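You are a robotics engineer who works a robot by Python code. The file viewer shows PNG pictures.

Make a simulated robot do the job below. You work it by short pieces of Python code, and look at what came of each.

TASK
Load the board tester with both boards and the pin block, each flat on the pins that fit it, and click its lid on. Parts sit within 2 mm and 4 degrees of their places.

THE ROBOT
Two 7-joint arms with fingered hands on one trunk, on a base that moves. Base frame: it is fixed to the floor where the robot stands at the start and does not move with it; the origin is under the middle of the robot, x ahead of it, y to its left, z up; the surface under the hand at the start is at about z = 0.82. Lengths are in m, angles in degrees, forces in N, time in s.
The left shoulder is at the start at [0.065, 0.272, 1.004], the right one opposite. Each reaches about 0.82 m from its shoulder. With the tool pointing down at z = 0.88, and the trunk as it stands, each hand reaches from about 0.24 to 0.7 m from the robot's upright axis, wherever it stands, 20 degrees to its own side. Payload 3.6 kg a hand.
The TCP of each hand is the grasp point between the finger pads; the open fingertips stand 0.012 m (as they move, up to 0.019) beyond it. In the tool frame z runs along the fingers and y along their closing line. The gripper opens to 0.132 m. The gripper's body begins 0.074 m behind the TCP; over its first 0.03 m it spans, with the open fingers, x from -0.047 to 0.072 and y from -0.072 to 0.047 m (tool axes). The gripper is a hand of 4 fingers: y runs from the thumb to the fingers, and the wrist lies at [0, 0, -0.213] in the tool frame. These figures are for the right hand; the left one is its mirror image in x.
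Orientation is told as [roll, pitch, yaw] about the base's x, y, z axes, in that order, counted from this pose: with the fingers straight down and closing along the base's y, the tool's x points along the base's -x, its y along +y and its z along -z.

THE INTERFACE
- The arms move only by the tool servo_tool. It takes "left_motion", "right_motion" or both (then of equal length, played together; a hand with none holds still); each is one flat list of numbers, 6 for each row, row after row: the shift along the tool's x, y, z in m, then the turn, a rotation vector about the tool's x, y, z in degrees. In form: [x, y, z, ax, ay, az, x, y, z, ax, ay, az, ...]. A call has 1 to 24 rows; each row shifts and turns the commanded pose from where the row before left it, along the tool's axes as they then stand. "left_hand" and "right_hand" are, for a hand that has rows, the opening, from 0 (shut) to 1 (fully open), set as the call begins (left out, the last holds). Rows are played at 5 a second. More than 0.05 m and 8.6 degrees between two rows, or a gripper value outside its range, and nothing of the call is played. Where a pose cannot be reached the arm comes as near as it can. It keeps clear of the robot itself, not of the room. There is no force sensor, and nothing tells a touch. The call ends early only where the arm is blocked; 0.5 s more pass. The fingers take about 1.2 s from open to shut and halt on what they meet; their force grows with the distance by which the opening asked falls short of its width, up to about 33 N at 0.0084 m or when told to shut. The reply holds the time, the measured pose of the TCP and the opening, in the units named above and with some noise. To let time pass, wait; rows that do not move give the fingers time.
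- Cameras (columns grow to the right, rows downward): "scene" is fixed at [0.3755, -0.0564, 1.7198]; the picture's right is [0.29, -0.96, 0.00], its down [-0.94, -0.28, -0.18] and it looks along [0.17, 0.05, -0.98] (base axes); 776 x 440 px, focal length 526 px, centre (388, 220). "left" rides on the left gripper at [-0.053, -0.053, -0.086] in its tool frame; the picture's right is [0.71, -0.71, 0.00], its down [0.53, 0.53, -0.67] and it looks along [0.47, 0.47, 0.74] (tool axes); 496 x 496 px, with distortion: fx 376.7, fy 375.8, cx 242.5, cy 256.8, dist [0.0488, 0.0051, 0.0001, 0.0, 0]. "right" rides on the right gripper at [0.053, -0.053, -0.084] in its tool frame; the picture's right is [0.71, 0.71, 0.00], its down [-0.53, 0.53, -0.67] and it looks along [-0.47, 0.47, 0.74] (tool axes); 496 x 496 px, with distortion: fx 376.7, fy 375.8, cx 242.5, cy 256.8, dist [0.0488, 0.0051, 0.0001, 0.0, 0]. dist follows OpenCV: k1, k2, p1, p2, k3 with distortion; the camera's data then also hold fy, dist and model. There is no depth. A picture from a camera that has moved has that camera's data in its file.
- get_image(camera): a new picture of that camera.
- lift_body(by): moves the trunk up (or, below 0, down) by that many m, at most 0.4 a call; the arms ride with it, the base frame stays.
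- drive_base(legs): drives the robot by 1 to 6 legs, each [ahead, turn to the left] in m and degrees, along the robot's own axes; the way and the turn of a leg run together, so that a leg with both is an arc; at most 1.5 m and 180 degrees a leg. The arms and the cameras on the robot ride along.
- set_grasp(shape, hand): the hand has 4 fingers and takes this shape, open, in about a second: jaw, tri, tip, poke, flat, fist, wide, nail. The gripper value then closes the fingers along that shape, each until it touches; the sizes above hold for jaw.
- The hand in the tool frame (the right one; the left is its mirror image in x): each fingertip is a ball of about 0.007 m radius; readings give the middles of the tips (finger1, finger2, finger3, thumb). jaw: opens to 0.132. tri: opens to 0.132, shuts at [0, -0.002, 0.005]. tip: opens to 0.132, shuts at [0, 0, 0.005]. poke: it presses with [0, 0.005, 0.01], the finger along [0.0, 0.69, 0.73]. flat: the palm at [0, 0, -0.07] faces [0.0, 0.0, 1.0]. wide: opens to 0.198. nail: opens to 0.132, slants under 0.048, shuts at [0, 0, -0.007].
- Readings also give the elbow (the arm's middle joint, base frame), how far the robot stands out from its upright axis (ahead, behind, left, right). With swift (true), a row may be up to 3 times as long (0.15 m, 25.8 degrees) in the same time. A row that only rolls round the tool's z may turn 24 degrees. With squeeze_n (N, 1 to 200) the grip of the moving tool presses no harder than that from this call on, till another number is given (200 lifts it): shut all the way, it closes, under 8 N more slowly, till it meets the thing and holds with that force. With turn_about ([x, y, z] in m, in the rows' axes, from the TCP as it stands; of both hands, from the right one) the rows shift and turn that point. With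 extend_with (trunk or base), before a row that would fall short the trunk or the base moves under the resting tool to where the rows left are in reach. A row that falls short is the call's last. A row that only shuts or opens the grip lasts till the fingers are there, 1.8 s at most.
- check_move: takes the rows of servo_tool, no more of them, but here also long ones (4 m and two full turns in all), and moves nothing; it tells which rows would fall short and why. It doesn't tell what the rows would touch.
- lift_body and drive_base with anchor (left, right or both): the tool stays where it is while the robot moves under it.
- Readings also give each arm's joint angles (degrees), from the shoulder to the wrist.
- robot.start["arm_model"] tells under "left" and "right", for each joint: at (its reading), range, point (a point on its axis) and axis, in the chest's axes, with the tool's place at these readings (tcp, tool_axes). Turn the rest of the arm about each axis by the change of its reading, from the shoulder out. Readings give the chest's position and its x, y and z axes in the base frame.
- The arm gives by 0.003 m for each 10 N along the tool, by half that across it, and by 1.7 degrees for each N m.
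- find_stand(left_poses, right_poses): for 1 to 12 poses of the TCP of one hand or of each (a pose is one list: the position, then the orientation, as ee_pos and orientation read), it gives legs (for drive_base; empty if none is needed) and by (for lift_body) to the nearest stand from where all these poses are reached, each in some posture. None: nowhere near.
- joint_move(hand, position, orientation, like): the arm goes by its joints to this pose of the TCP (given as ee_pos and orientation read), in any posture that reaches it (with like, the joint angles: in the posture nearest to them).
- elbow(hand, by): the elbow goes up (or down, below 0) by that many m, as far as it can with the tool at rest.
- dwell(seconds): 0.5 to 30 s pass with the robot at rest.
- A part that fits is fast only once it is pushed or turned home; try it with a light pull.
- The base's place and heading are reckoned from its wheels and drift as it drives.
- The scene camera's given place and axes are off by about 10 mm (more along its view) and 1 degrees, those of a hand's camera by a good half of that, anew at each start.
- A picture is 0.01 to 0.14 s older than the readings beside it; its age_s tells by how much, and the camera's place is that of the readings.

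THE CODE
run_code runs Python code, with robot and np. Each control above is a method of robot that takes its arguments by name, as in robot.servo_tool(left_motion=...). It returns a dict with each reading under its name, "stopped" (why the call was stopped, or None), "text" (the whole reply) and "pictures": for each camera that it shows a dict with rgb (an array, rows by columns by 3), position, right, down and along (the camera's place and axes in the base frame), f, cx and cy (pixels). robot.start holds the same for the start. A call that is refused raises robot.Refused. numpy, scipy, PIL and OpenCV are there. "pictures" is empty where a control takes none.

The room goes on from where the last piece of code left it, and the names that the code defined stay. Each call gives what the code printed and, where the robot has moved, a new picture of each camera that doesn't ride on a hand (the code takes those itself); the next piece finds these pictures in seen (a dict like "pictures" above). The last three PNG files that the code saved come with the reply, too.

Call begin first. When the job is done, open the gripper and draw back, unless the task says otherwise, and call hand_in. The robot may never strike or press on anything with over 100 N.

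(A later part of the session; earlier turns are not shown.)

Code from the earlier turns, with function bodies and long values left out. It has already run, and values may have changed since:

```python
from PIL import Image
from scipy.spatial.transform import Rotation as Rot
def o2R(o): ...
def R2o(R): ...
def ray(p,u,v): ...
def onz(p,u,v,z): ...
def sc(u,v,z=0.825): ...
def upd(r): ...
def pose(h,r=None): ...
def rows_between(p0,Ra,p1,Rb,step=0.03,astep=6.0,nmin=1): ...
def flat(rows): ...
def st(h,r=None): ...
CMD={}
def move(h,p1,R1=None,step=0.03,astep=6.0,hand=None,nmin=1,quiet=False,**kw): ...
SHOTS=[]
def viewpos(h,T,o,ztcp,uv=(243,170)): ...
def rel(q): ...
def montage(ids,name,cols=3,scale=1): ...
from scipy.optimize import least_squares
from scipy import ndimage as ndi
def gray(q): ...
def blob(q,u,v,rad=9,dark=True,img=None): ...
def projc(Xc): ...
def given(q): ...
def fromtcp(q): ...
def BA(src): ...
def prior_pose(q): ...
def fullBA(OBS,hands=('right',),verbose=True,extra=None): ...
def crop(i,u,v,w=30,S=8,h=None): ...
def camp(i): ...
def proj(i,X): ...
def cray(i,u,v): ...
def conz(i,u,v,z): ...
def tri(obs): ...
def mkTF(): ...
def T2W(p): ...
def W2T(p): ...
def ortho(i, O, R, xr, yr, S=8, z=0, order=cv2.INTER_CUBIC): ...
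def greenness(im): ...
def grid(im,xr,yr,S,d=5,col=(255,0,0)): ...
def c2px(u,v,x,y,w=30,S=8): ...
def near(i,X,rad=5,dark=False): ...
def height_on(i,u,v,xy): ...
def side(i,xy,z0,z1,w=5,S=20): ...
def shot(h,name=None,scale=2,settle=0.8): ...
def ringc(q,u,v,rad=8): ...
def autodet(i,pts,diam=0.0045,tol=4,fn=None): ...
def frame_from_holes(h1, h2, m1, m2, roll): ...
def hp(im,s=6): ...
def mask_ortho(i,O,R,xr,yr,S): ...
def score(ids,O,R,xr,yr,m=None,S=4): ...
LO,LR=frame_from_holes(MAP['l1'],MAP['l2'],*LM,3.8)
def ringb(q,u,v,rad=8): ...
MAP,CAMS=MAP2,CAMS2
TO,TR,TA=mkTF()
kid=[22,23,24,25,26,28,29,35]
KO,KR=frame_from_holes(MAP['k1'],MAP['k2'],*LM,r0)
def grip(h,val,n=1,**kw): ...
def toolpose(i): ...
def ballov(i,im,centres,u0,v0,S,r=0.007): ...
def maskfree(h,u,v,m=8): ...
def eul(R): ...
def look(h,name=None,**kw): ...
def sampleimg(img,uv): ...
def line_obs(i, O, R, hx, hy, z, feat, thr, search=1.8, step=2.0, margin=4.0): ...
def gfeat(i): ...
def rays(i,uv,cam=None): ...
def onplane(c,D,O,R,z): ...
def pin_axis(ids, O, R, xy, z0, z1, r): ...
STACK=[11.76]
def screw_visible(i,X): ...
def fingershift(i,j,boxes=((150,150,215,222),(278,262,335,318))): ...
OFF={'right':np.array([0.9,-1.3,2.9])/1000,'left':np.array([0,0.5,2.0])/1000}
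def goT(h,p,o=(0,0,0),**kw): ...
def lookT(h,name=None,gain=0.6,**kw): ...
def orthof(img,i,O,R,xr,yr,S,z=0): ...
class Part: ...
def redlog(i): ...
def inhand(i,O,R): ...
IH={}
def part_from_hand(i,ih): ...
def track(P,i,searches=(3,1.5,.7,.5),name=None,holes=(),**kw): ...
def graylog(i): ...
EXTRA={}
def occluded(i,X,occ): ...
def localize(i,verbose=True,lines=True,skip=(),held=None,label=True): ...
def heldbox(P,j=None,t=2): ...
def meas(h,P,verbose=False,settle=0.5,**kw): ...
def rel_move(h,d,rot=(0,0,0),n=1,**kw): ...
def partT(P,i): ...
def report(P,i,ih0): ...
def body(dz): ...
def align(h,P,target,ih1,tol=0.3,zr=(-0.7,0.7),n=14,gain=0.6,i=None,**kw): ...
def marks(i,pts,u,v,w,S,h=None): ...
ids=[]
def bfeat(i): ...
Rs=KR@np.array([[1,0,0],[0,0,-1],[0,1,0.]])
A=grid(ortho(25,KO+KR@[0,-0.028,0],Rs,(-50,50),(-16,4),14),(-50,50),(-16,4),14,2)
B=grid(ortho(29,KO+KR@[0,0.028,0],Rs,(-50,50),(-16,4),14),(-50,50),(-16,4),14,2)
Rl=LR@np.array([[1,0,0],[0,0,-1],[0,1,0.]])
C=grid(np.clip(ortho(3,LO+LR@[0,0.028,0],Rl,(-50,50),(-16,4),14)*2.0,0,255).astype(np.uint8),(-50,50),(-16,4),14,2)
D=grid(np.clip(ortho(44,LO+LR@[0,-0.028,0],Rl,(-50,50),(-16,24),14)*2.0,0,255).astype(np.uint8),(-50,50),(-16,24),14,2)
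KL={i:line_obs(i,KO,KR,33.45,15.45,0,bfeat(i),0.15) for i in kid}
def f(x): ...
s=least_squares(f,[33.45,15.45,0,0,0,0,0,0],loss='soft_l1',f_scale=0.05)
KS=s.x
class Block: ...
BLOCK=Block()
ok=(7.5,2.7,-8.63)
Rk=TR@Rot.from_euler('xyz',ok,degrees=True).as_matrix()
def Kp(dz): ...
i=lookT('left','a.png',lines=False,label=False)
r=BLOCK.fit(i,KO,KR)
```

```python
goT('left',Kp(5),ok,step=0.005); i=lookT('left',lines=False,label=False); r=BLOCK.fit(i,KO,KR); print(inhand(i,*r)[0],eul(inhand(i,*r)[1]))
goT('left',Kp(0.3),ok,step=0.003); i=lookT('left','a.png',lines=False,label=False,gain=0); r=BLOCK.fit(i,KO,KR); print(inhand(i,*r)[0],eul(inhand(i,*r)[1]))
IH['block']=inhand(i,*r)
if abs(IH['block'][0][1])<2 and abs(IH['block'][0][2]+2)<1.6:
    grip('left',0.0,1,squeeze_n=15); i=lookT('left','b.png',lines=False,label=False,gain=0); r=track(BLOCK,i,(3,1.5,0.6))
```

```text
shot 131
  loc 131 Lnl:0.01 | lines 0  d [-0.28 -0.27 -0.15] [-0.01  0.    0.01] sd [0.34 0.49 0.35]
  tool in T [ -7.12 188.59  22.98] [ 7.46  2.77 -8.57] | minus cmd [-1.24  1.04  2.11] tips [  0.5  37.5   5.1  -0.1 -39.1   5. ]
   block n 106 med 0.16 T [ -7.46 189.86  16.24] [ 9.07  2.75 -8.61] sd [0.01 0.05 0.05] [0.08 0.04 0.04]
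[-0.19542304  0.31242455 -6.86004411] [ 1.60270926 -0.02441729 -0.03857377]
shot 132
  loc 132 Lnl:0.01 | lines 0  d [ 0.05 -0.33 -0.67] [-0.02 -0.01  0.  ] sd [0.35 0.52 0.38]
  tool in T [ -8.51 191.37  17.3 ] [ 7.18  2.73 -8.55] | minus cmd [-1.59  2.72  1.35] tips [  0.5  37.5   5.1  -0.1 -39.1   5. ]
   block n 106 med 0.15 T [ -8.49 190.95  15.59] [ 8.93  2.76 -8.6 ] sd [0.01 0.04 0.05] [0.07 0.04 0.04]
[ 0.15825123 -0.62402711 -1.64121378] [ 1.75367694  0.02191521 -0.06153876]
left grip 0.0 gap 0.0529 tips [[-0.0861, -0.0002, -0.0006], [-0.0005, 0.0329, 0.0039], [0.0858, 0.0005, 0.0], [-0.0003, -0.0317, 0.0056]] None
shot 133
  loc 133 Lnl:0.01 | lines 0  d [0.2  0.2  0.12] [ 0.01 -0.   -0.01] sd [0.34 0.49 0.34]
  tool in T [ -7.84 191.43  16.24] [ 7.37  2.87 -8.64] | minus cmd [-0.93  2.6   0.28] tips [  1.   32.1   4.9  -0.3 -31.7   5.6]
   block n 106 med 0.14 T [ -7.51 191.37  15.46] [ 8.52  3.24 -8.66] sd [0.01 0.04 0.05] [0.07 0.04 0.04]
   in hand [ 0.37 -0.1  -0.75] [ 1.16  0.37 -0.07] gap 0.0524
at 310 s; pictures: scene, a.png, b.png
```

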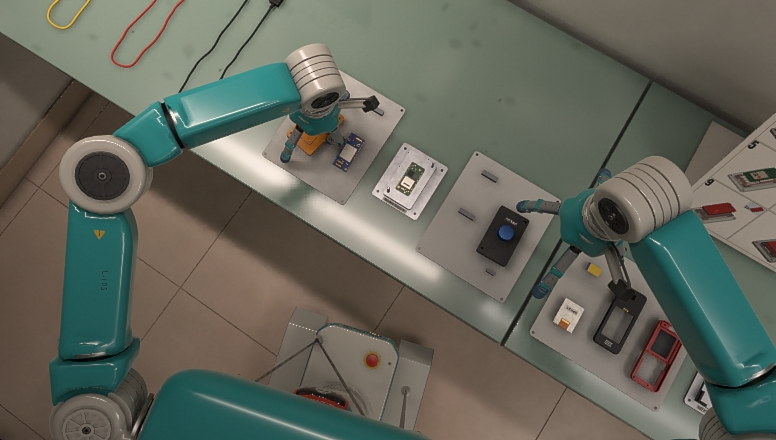

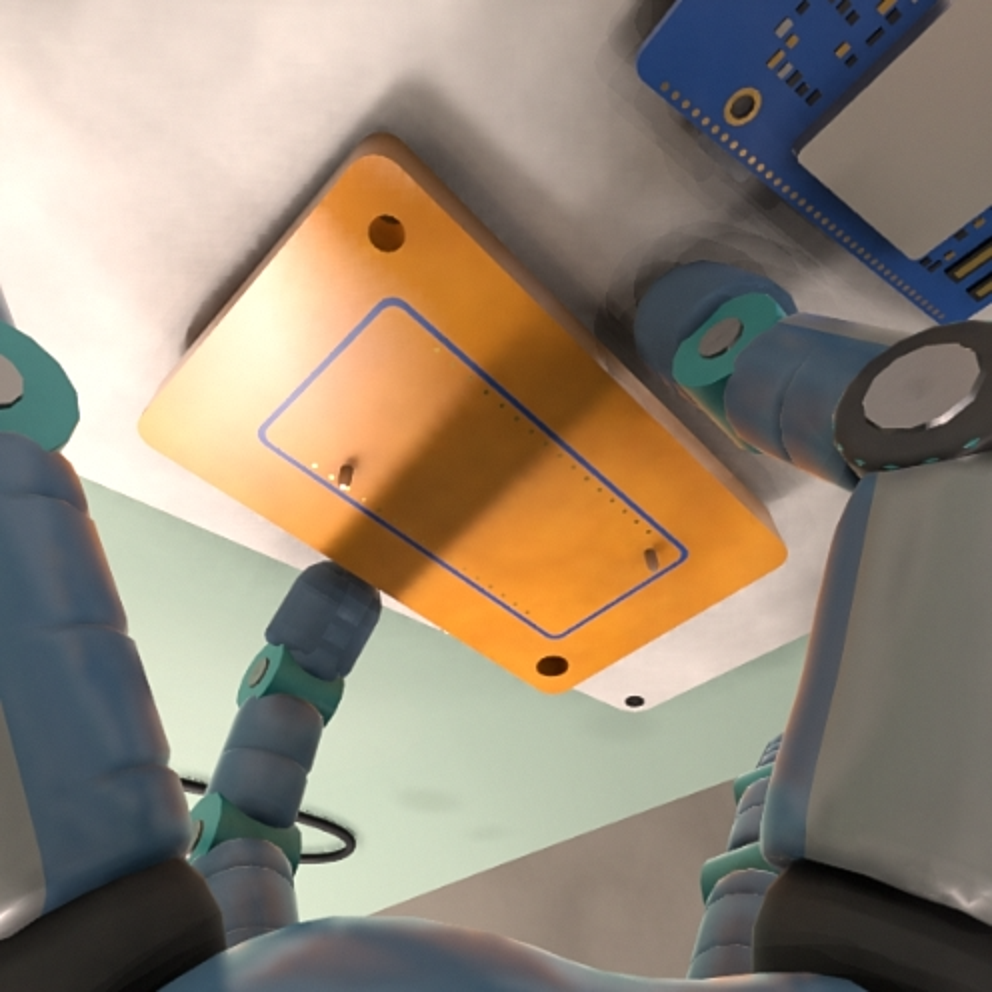

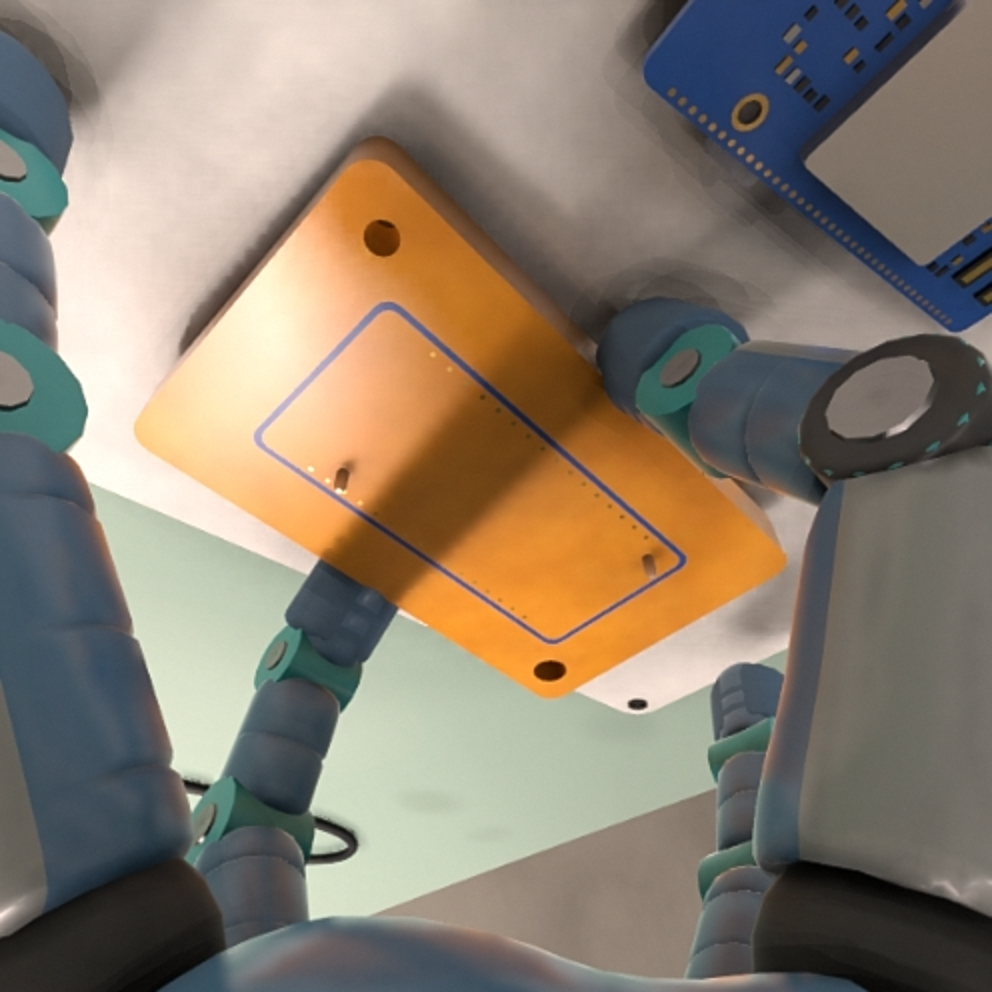

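```python
rel_move('left',(0,0,8),n=3); i=lookT('left',lines=False,label=False,gain=0); r=track(BLOCK,i,(3,1.5,0.6))
rel_move('left',(0,0,20),n=3); i=lookT('left',lines=False,label=False,gain=0); r=track(BLOCK,i,(3,1.5,0.6))
o=eul(IH['block'][1].T); print(o)
goT('left',[-8,190,75],o,step=0.01,astep=3); i=lookT('left','a.png',lines=False,label=False,gain=0); r=track(BLOCK,i,(3,1.5,0.6))
```

```text
shot 134
  loc 134 Lnl:0.00 | lines 0  d [0.04 0.12 0.15] [ 0.01  0.   -0.  ] sd [0.33 0.48 0.35]
  tool in T [ -8.01 189.35  24.71] [ 7.39  2.84 -8.64] | minus cmd [-1.63  0.63  0.75] tips [  1.   32.1   4.9  -0.3 -31.7   5.6]
   block n 106 med 0.16 T [ -7.68 189.3   23.92] [ 8.55  3.24 -8.65] sd [0.01 0.04 0.05] [0.07 0.04 0.04]
   in hand [ 0.37 -0.1  -0.76] [ 1.17  0.4  -0.06] gap 0.0523
shot 135
no marks
  tool in T [ -6.95 192.05  44.  ] [ 7.39  2.78 -8.64] | minus cmd [0.09 2.96 0.05] tips [  1.   32.1   4.9  -0.3 -31.7   5.6]
   block n 106 med 0.14 T [ -6.62 191.99  43.23] [ 8.54  3.18 -8.66] sd [0.01 0.04 0.05] [0.07 0.04 0.04]
   in hand [ 0.38 -0.11 -0.75] [ 1.15  0.4  -0.07] gap 0.0523
[-1.15507394 -0.3962891   0.07314899]
shot 136
no marks
  tool in T [ -7.76 189.19  74.61] [-0.75 -0.31 -0.09] | minus cmd [-1.43  0.67  1.54] tips [  1.   32.1   4.9  -0.3 -31.7   5.6]
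   block n 106 med 0.14 T [ -7.37 189.08  73.86] [ 0.38  0.09 -0.16] sd [0.02 0.03 0.05] [0.07 0.05 0.03]
   in hand [ 0.38 -0.1  -0.76] [ 1.14  0.41 -0.07] gap 0.0523
at 316 s; pictures: scene, a.png
```

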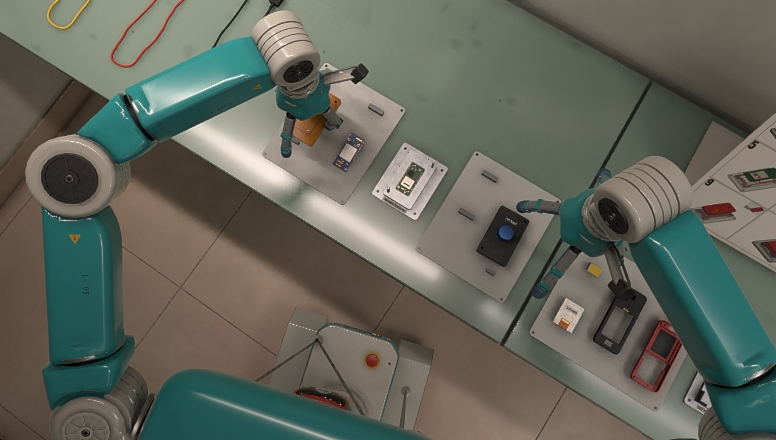

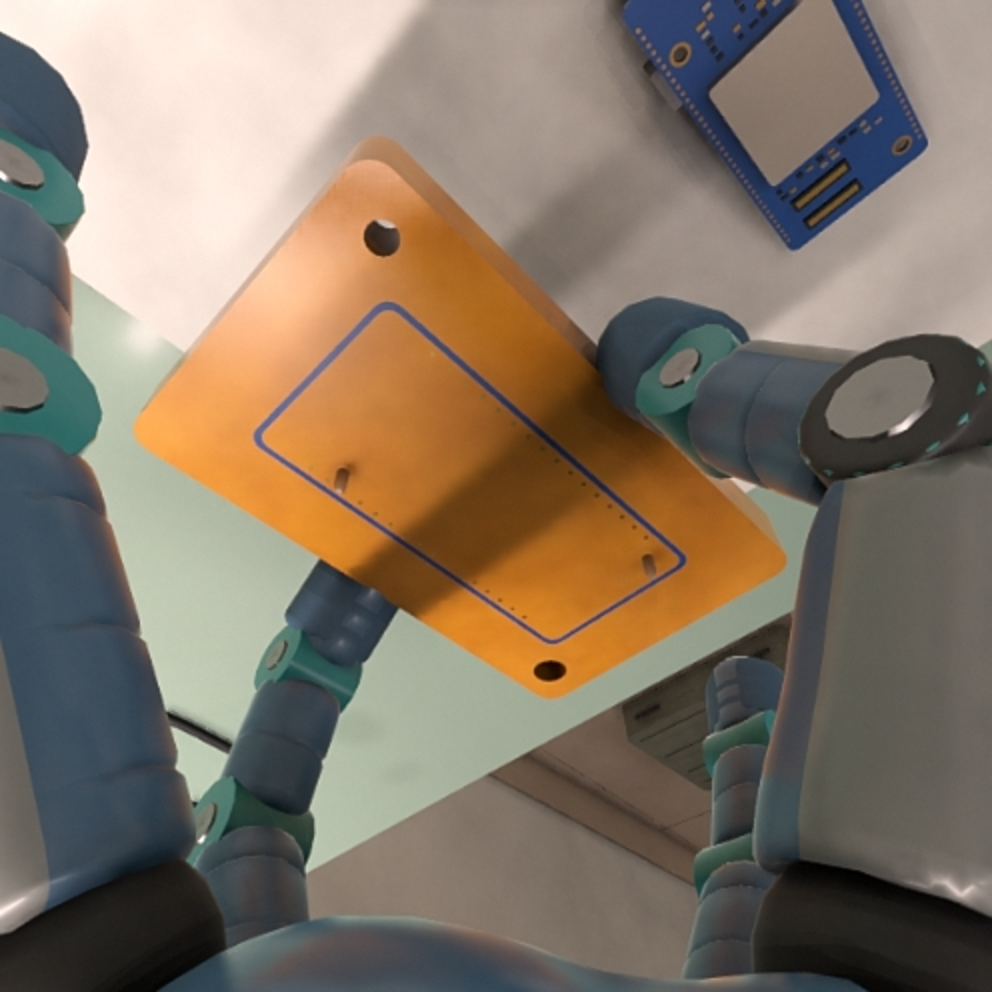

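```python
OFF['left']=np.array([-1.2,1.7,1.0])/1000
IHK=IH['block']
goT('left',[-0.4,0.1,72],o,step=0.02)
i=meas('left',BLOCK,True); r=track(BLOCK,i,(1.5,0.6)); Image.fromarray(SHOTS[i]['rgb']).resize((992,992),Image.BICUBIC).save('a.png')
goT('left',[-0.4,0.1,53],o,step=0.01)
i=meas('left',BLOCK,True); r=track(BLOCK,i,(1.5,0.6)); Image.fromarray(SHOTS[i]['rgb']).resize((992,992),Image.BICUBIC).save('b.png'); st('left')
```

```text
shot 137
  loc 137 c3:0.00 | lines 0  d [ 0.05 -0.18 -0.07] [-0.01 -0.    0.  ] sd [0.34 0.23 0.52]
   block n 106 med 0.14 T [-0.46  0.43 71.92] [-0.07 -0.04 -0.14] sd [0.02 0.03 0.05] [0.07 0.05 0.03]
   in hand [ 0.42 -0.1  -0.76] [ 1.12  0.48 -0.07] gap 0.0523
shot 138
  loc 138 Lnr:0.07 c3:0.06 | lines 0  d [-1.15 -0.43  0.84] [-0.03  0.03 -0.49] sd [0.24 0.18 0.29]
   block n 106 med 0.15 T [-0.28 -0.67 52.6 ] [-0.15  0.1  -0.62] sd [0.02 0.03 0.05] [0.07 0.05 0.03]
   in hand [ 0.42 -0.1  -0.76] [ 1.11  0.47 -0.08] gap 0.0523
left t 319.8 pos [0.6139, -0.0266, 0.8758] ori [-1.2, -0.4, -15.2] gap 0.0523 J [120.5, 19.4, -93.4, 56.3, -60.0, 84.8, -47.0] stopped None
at 320 s; pictures: scene, a.png, b.png
```

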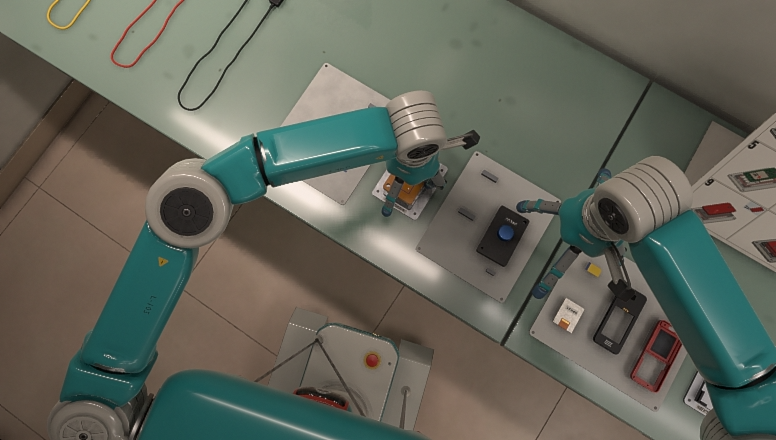

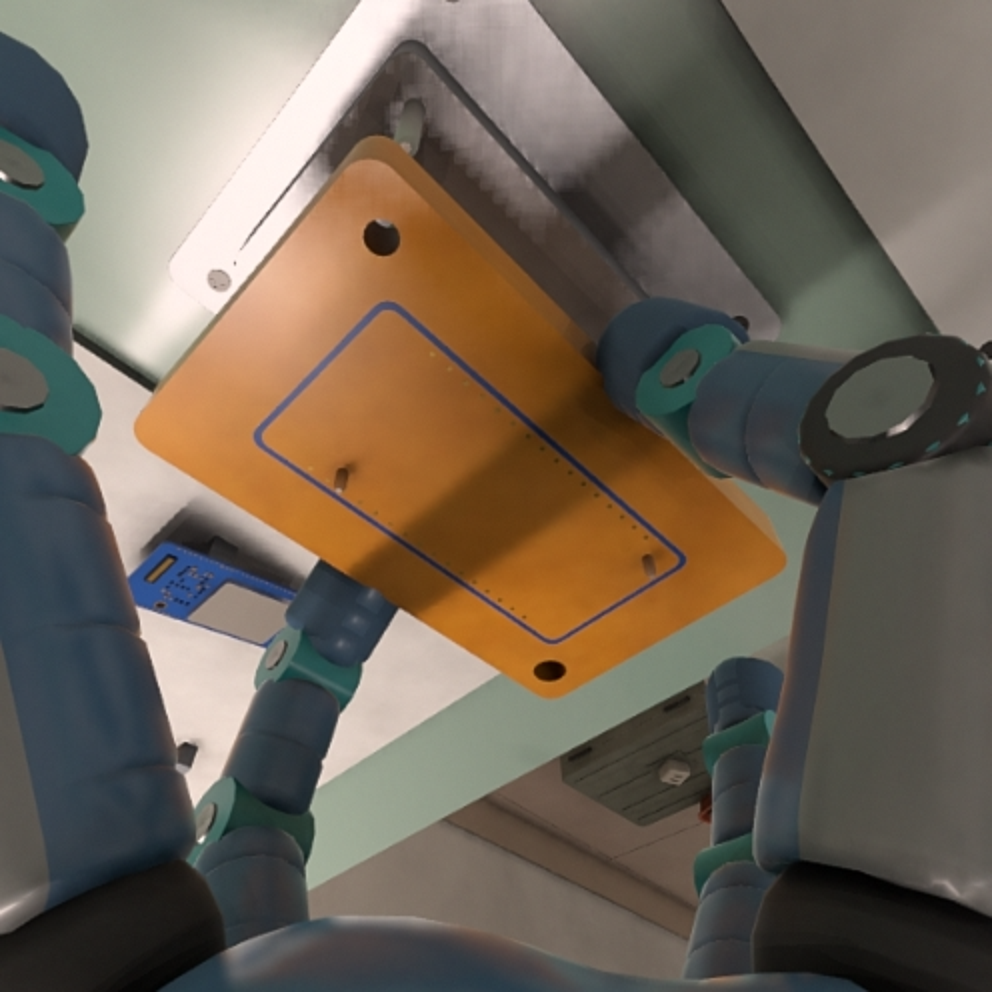

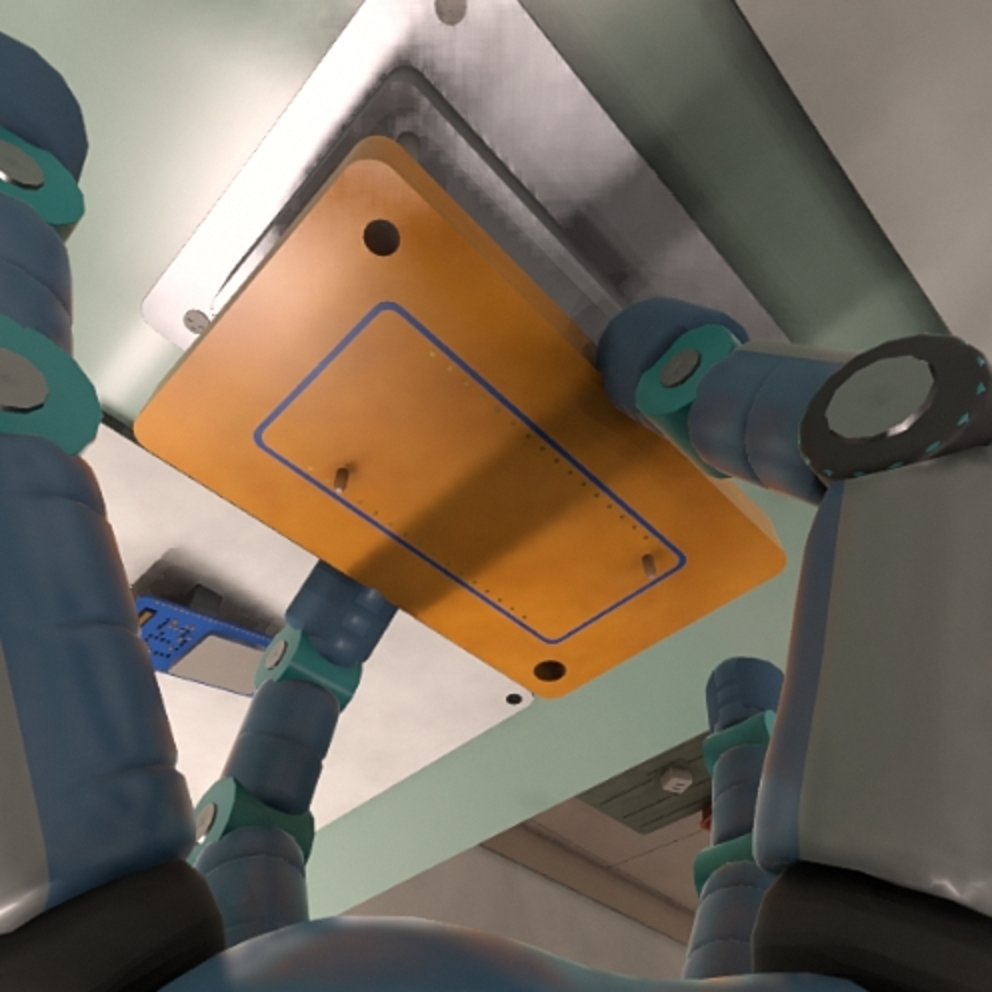

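```python
def circ_fit(i,X,r,R=None,search=1.6,dark=True,minfrac=0.42,img=None,free=False,thr=0.12):
    R=np.eye(3) if R is None else R; g=graylog(i) if img is None else img
    th=np.linspace(0,2*np.pi,48,endpoint=False); U=np.c_[np.cos(th),np.sin(th),0*th]; c=np.zeros(3); rr=r
    mmpx=np.linalg.norm(X-camp(i)[0])/376*1000; sig=max(0.15,0.5*mmpx)/0.05
    for se in (search,0.6):
        s=np.arange(max(r-se-0.6,0.1),r+se+0.61,0.05)
        uv=proj(i,X+((c+U[:,None,:]*s[None,:,None]).reshape(-1,3))@R.T/1000)
        pr=ndi.map_coordinates(g,[uv[:,1],uv[:,0]],order=3,mode='nearest').reshape(48,-1); uv=uv.reshape(48,-1,2)
        D=ndi.gaussian_filter1d(pr,sig,axis=1,order=1)*(1 if dark else -1)
        k=D[:,8:-8].argmax(1)+8; a=np.arange(48); con=D[a,k]*sig*3.5
        ok=(con>thr)&(k>8)&(k<len(s)-9)&(uv[a,k].min(1)>1.5)&(uv[a,k].max(1)<493.5)
        if ok.sum()<48*minfrac: return None
        kk=k+np.clip((D[a,k-1]-D[a,k+1])/(2*(D[a,k-1]+D[a,k+1]-2*D[a,k])-1e-12),-.5,.5)
        P=(c+U*(s[0]+kk*0.05)[:,None])[ok,:2]
        best=None
        for dx in np.arange(-se,se+.01,0.1):
            for dy in np.arange(-se,se+.01,0.1):
                n=np.exp(-((np.hypot(*(P-c[:2]-(dx,dy)).T)-r)/0.18)**2).sum()
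                if best is None or n>best[0]: best=(n,c[:2]+(dx,dy))
        so=least_squares(lambda x:np.r_[np.hypot(*(P-x[:2]).T)-x[2],(x[2]-r)*(0.01 if free else 1.0)],[*best[1],r],loss='cauchy',f_scale=0.08)
        c=np.r_[so.x[:2],0]; rr=so.x[2]; inl=(abs(so.fun[:-1])<0.2).sum()/48
    if inl<minfrac: return None
    return proj(i,X+R@c/1000)[0],rr,inl,c[:2]
for j in (5,32,35,123):
    print(j,[(k,np.round(o[1],2),np.round(o[2],2),o[3].round(2).tolist()) for k in('c1','c2','c3','c4','Lnr','Lfr') for o in [circ_fit(j,MAP[k],2.45,free=True)] if o])
_autodet=autodet
def autodet(i,pts,diam=0.0045,tol=4,fn=None):
    if fn is not None: return _autodet(i,pts,diam,tol,fn)
    out=[]
    for n,X in pts.items():
        c,R=camp(i); Xc=R.T@(X-c)
        if Xc[2]<0.03 or Xc[2]>0.36: continue
        u,v=proj(i,X)[0]
        if not(0<u<495 and 0<v<495): continue
        o=circ_fit(i,X,2.47,search=1.7 if tol>4 else 0.9,minfrac=0.5)
        if o: out.append((i,n,*o[0]))
    return out
for j in (137,138):
    localize(j,held=heldbox(BLOCK,t=10),label=False); print(partT(BLOCK,j))
```

```text
5 [('c1', np.float64(2.27), np.float64(0.98), [-0.05, -0.01]), ('c2', np.float64(2.34), np.float64(1.0), [-0.02, -0.09]), ('c3', np.float64(2.41), np.float64(1.0), [0.02, 0.01]), ('c4', np.float64(2.43), np.float64(1.0), [0.01, 0.0])]
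32 [('c1', np.float64(2.56), np.float64(1.0), [-0.02, -0.0]), ('c2', np.float64(2.54), np.float64(1.0), [-0.02, -0.0]), ('c3', np.float64(2.58), np.float64(0.88), [0.05, 0.13]), ('c4', np.float64(2.52), np.float64(1.0), [-0.04, 0.03]), ('Lnr', np.float64(2.44), np.float64(1.0), [-0.02, 0.02])]
35 [('c1', np.float64(2.5), np.float64(1.0), [0.04, 0.03]), ('c2', np.float64(2.51), np.float64(1.0), [0.04, 0.02]), ('c3', np.float64(2.5), np.float64(1.0), [-0.02, 0.03]), ('Lnr', np.float64(2.38), np.float64(0.98), [0.08, -0.05]), ('Lfr', np.float64(2.38), np.float64(0.75), [-0.06, 0.05])]
123 [('c1', np.float64(2.39), np.float64(1.0), [-0.03, 0.08]), ('c2', np.float64(2.31), np.float64(0.9), [-0.09, 0.05]), ('c3', np.float64(2.44), np.float64(1.0), [0.0, 0.0]), ('c4', np.float64(2.48), np.float64(1.0), [-0.04, 0.01]), ('Lfr', np.float64(2.17), np.float64(1.0), [-0.02, -0.02])]
no marks
(array([-0.55838293,  0.60341758, 72.00594236]), array([-0.07243576, -0.03571335, -0.14782333]))
  loc 138 Lnr:0.05 c2:0.03 | lines 0  d [0.4  0.69 0.53] [ 0.03 -0.    0.08] sd [0.15 0.14 0.24]
(array([ 0.41349262,  0.37558627, 52.33138334]), array([-0.09136565,  0.08740811, -0.05417991]))
at 320 s; pictures: none, as the robot has not moved
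```

```python
IHK=IH['block']
i=align('left',BLOCK,(0,0,48.3),IHK,tol=0.45,zr=(-1,1),i=138,gain=0.7,label=False)
print([ (W2T(toolpose(j)[0])-W2T(SHOTS[j]['cmd'][0])).round(2) for j in range(138,len(SHOTS))])
def down(h,P,dz,ih,n=2,**kw):
    rel_move(h,(0,0,-dz),n=n); i=meas(h,P,**kw); p,e=partT(P,i); d,dr=report(P,i,ih)
    print('  part',p.round(2),e.round(2),'slip',d.round(2),dr.round(2),'off',(W2T(toolpose(i)[0])-W2T(CMD[h][0])).round(2),'gap',SHOTS[i]['gap']); return i,p,d,dr
if i is not None:
    i,p,d,dr=down('left',BLOCK,5,IHK,label=False,verbose=True)
    Image.fromarray(SHOTS[i]['rgb']).resize((992,992),Image.BICUBIC).save('a.png')
```

```text
part [ 0.41  0.38 52.33] [-0.09  0.09 -0.05] slip [ 0.  0. -0.] [-0.  0. -0.] gap 0.0523
shot 139
  part [ 0.43  0.12 48.5 ] [-0.08  0.1  -0.06] slip [-0.01  0.01 -0.01] [0.01 0.01 0.01] gap 0.0523
[array([-1.22,  1.72,  1.08]), array([-0.92,  1.73,  1.28])]
shot 140
  loc 140 Lnr:0.03 c2:0.02 | lines 0  d [0.41 0.54 0.03] [ 0.01 -0.01  0.04] sd [0.14 0.12 0.23]
  part [ 0.85 -0.32 43.61] [-0.08  0.05 -0.07] slip [-0.27 -0.07  0.21] [-0.02 -0.    0.01] off [-0.5   1.29  1.39] gap 0.0523
at 322 s; pictures: scene, a.png
```

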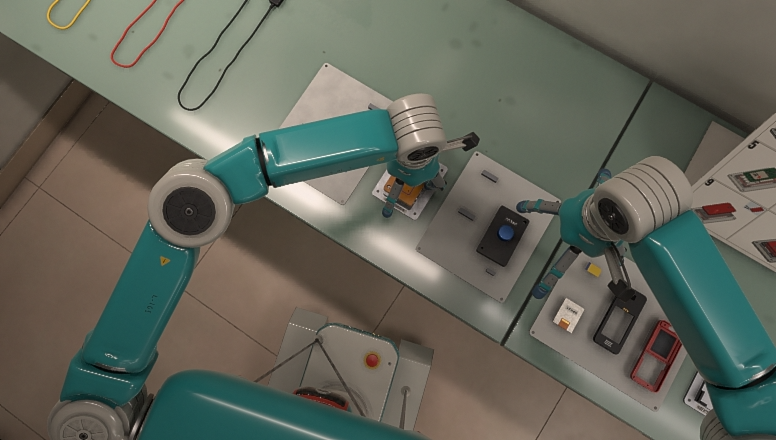

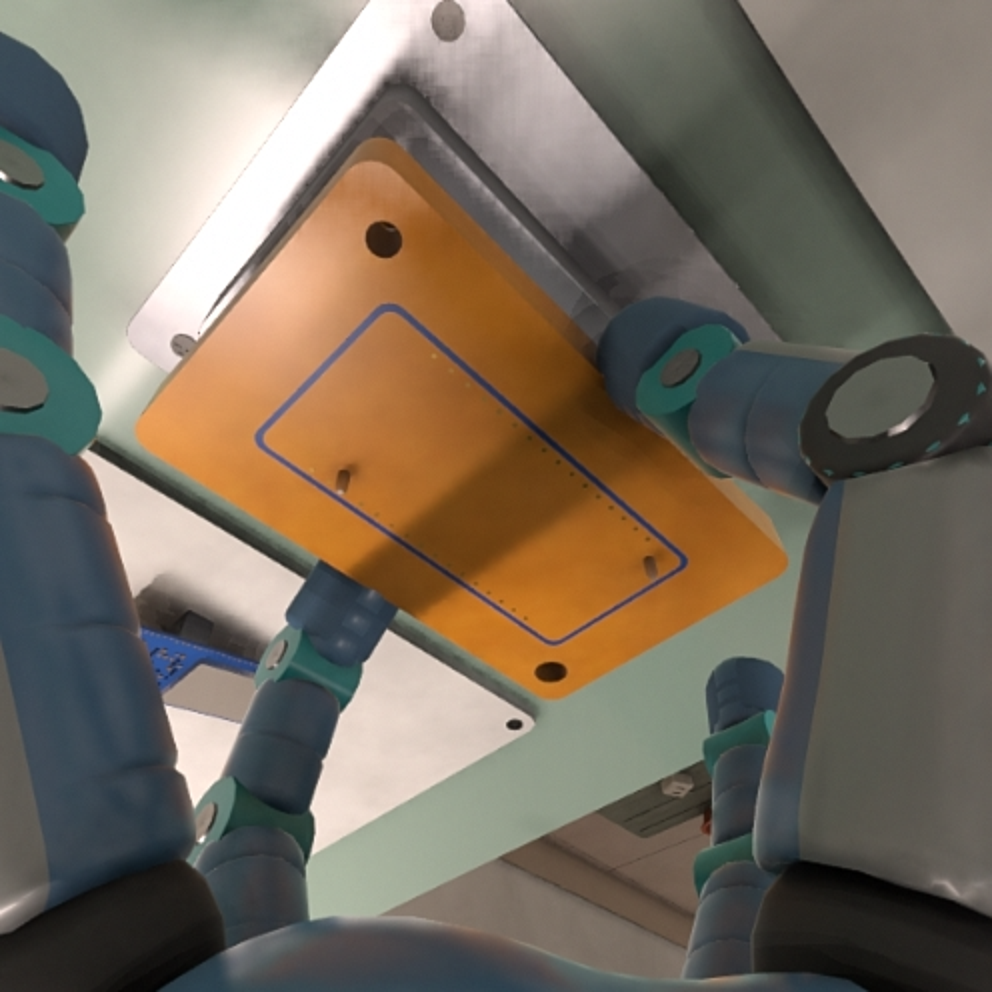

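```python
def down(h,P,dz,ih,n=2,dxy=(0,0),**kw):
    rel_move(h,(*dxy,-dz),n=n); i=meas(h,P,**kw); p,e=partT(P,i); d,dr=report(P,i,ih)
    print('  part',p.round(2),e.round(2),'slip',d.round(2),dr.round(2),'off',(W2T(toolpose(i)[0])-W2T(CMD[h][0])).round(2),'gap',SHOTS[i]['gap']); return i,p,d,dr
dxy=(-0.5,0.1)
for dz in (4,4,4,4):
    i,p,d,dr=down('left',BLOCK,dz,IHK,dxy=dxy,label=False,verbose=True); dxy=-0.4*p[:2]
    if d[2]>1.0 or max(abs(dr))>1.5: print('resists'); break
Image.fromarray(SHOTS[i]['rgb']).resize((992,992),Image.BICUBIC).save('a.png')
```

```text
shot 141
  loc 141 Lnr:0.03 c2:0.02 | lines 0  d [0.23 0.37 1.01] [0.03 0.01 0.03] sd [0.14 0.13 0.24]
  part [-0.24  0.64 39.52] [-0.07  0.02 -0.07] slip [ 0.05 -0.36  0.02] [0.06 0.3  0.03] off [-1.08  2.14  1.3 ] gap 0.0519
shot 142
  loc 142 Lnr:0.03 c2:0.02 | lines 0  d [ 0.58  0.66 -0.03] [ 0.01 -0.01  0.04] sd [0.13 0.11 0.23]
  part [ 0.46 -0.2  34.41] [-0.04  0.02 -0.05] slip [-0.07 -0.12 -0.06] [ 0.01 -0.19  0.04] off [-0.48  1.56  0.2 ] gap 0.0519
shot 143
  loc 143 Lnr:0.05 c2:0.03 | lines 0  d [ 0.7  -0.54  0.22] [-0.   -0.01  0.08] sd [0.13 0.11 0.23]
  part [ 0.53  0.33 31.05] [-0.09  0.06 -0.06] slip [-0.08 -0.21 -0.07] [-0.01 -0.13 -0.02] off [-0.23  2.01  0.83] gap 0.0519
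shot 144
  loc 144 Lnr:0.05 c2:0.03 | lines 0  d [ 0.77  0.62 -0.11] [ 0.   -0.02  0.07] sd [0.13 0.1  0.22]
  part [-3.90e-01  1.00e-02  2.68e+01] [-0.03  0.03 -0.05] slip [ 0.02 -0.22 -0.09] [-0.01  0.15  0.06] off [-0.94  1.82  0.59] gap 0.0519
at 327 s; pictures: scene, a.png
```

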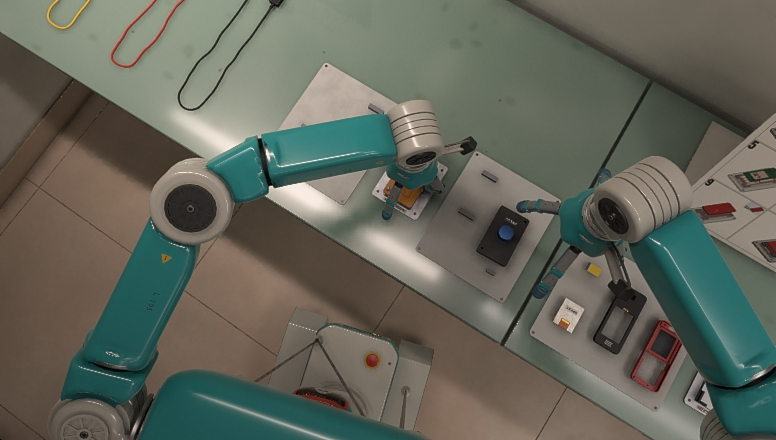

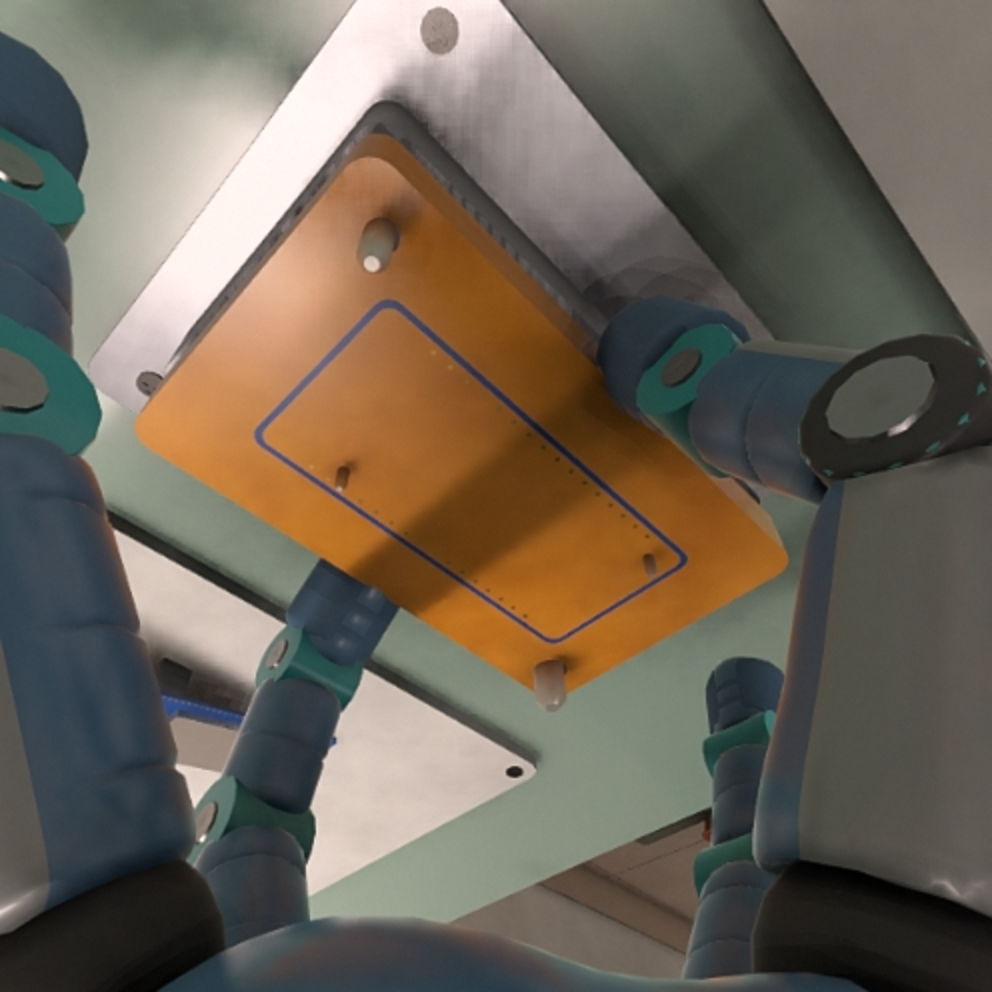

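```python
zprev=p[2]
for dz in (2,2,1.5,1.5,1.5):
    i,p,d,dr=down('left',BLOCK,dz,IHK,dxy=dxy,label=False); dxy=-0.4*p[:2]
    z=p[2]+d[2]; off=(W2T(toolpose(i)[0])-W2T(CMD['left'][0]))[2]; print('   block z',round(z,2))
    if d[2]+off>3.2 or max(abs(dr))>1.5: print('stands'); break
Image.fromarray(SHOTS[i]['rgb']).resize((992,992),Image.BICUBIC).save('a.png')
```

```text
shot 145
  part [-0.36 -0.14 24.97] [-0.03  0.09 -0.04] slip [ 0.02 -0.16 -0.08] [-0.01  0.06  0.04] off [-1.06  1.67  0.75] gap 0.0519
   block z 24.89
shot 146
  part [-0.62  0.32 23.59] [-0.1  -0.05 -0.04] slip [ 0.19 -0.22 -0.04] [-0.06 -0.45  0.09] off [-1.46  2.08  1.37] gap 0.0519
   block z 23.55
shot 147
  part [-0.53 -0.06 21.82] [-0.05  0.   -0.05] slip [ 0.11 -0.22 -0.05] [ 0.   -0.04  0.1 ] off [-1.62  1.82  1.1 ] gap 0.0519
   block z 21.77
shot 148
  part [-5.700e-01 -1.000e-02  2.126e+01] [-0.03 -0.06 -0.03] slip [ 0.15 -0.22  0.49] [ 0.08 -0.    0.07] off [-1.87  1.85  2.04] gap 0.0519
   block z 21.75
shot 149
  part [-0.27  0.06 20.69] [-0.05  0.01 -0.04] slip [-0.14 -0.26  0.86] [ 0.1  -0.02  0.09] off [-1.8   1.91  2.97] gap 0.0519
   block z 21.55
stands
at 333 s; pictures: scene, a.png
```

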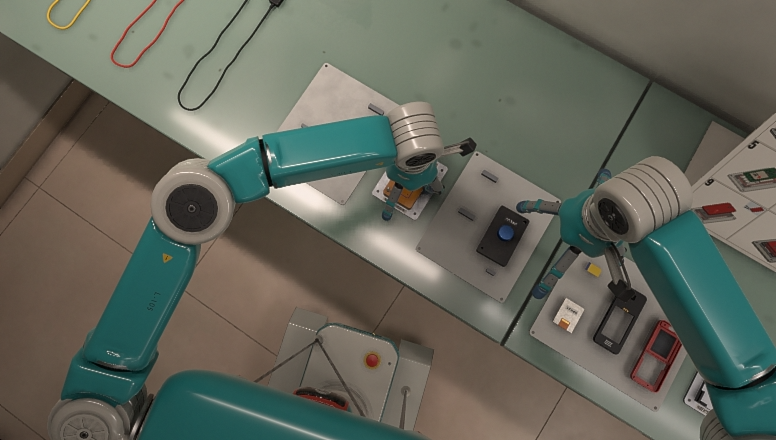

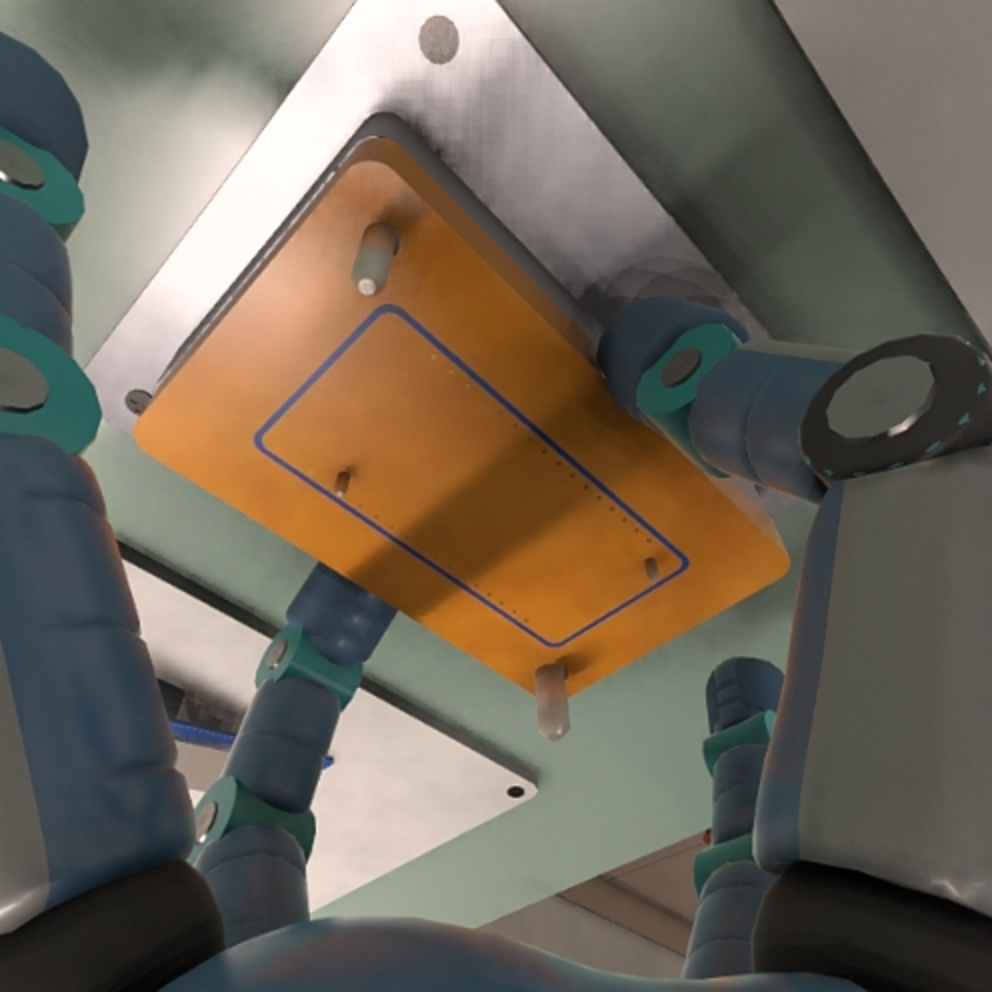

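```python
rel_move('left',(0.3,0,2))
grip('left',0.56,3,squeeze_n=200)
rel_move('left',(0,0,15),n=2); rel_move('left',(0,0,45))
r=upd(robot.set_grasp(shape='nail',hand='left'))
STACK[0]=21.8; EXTRA['top2']=(T2W([38.92,-20.9,35.8]),0.0019,False)
vs=[]
for o in ([0,0,-15],[0,0,-75],[0,0,45],[0,0,110]):
    move('left',viewpos('left',T2W([0,0,20]),o,0.91,(243,190)),o,quiet=True); vs.append(meas('left',None,True))
K1=BLOCK.fit(vs,T2W([0,0,21.7]),TR)
for j in vs: BLOCK.fit(j,*K1)
montage(vs,'a.png',2,1.4)
print(pin_axis(vs,*K1,(-27.9,-11),0.7,2.7,0.9)); print(pin_axis(vs,*K1,(20,11),0.7,2.7,0.9))
```

```text
left grip 0.56 gap 0.0738 tips [[-0.0959, -0.0001, -0.0092], [-0.0007, 0.042, 0.0044], [0.0933, 0.0002, -0.0082], [0.0002, -0.0431, 0.0052]] None
shot 150
  loc 150 Lnr:0.03 c2:0.04 c3:0.06 top2:0.40 | lines 0  d [0.04 0.75 0.6 ] [-0.03 -0.03  0.12] sd [0.16 0.13 0.2 ]
shot 151
  loc 151 Lfr:0.02 Lnr:0.18 c2:0.19 c3:0.10 top1:0.13 top2:0.28 t-18:0.16 t-12:0.09 t-6:0.06 t0:0.05 t6:0.09 t12:0.03 t18:0.07 | lines 0  d [ 0.16 -0.58 -0.32] [-0.06 -0.03  0.08] sd [0.13 0.14 0.12]
shot 152
  loc 152 Lnr:0.07 Rnl:0.09 c1:0.08 c2:0.03 c4:0.09 top2:0.39 | lines 0  d [0.7  0.93 0.02] [-0.01 -0.04  0.01] sd [0.12 0.15 0.14]
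shot 153
  loc 153 Rnl:0.11 c1:0.08 c4:0.06 top2:0.43 | lines 0  d [0.36 0.8  0.24] [-0.01 -0.03  0.05] sd [0.17 0.17 0.15]
   block n 424 med 0.35 T [ 0.38 -0.04 21.7 ] [ 0.   -0.01  0.01] sd [0.   0.   0.01] [0.03 0.02 0.01]
   block n 106 med 0.22 T [ 0.4  -0.07 21.74] [ 0.04 -0.03  0.02] sd [0.02 0.05 0.09] [0.09 0.06 0.04]
   block n 106 med 0.19 T [ 0.39 -0.07 21.78] [-0.01  0.02  0.05] sd [0.01 0.03 0.06] [0.05 0.11 0.06]
   block n 106 med 0.16 T [ 0.43 -0.03 21.78] [-0.01 -0.02 -0.01] sd [0.04 0.01 0.08] [0.12 0.08 0.02]
   block n 106 med 0.23 T [3.500e-01 2.000e-02 2.177e+01] [ 0.01 -0.05  0.02] sd [0.01 0.03 0.04] [0.05 0.11 0.06]
(array([-27.94, -11.04]), array([-0.02, -0.05,  0.05, -0.08]))
(array([19.9 , 10.72]), array([-0.,  0.]))
at 350 s; pictures: scene, a.png
```

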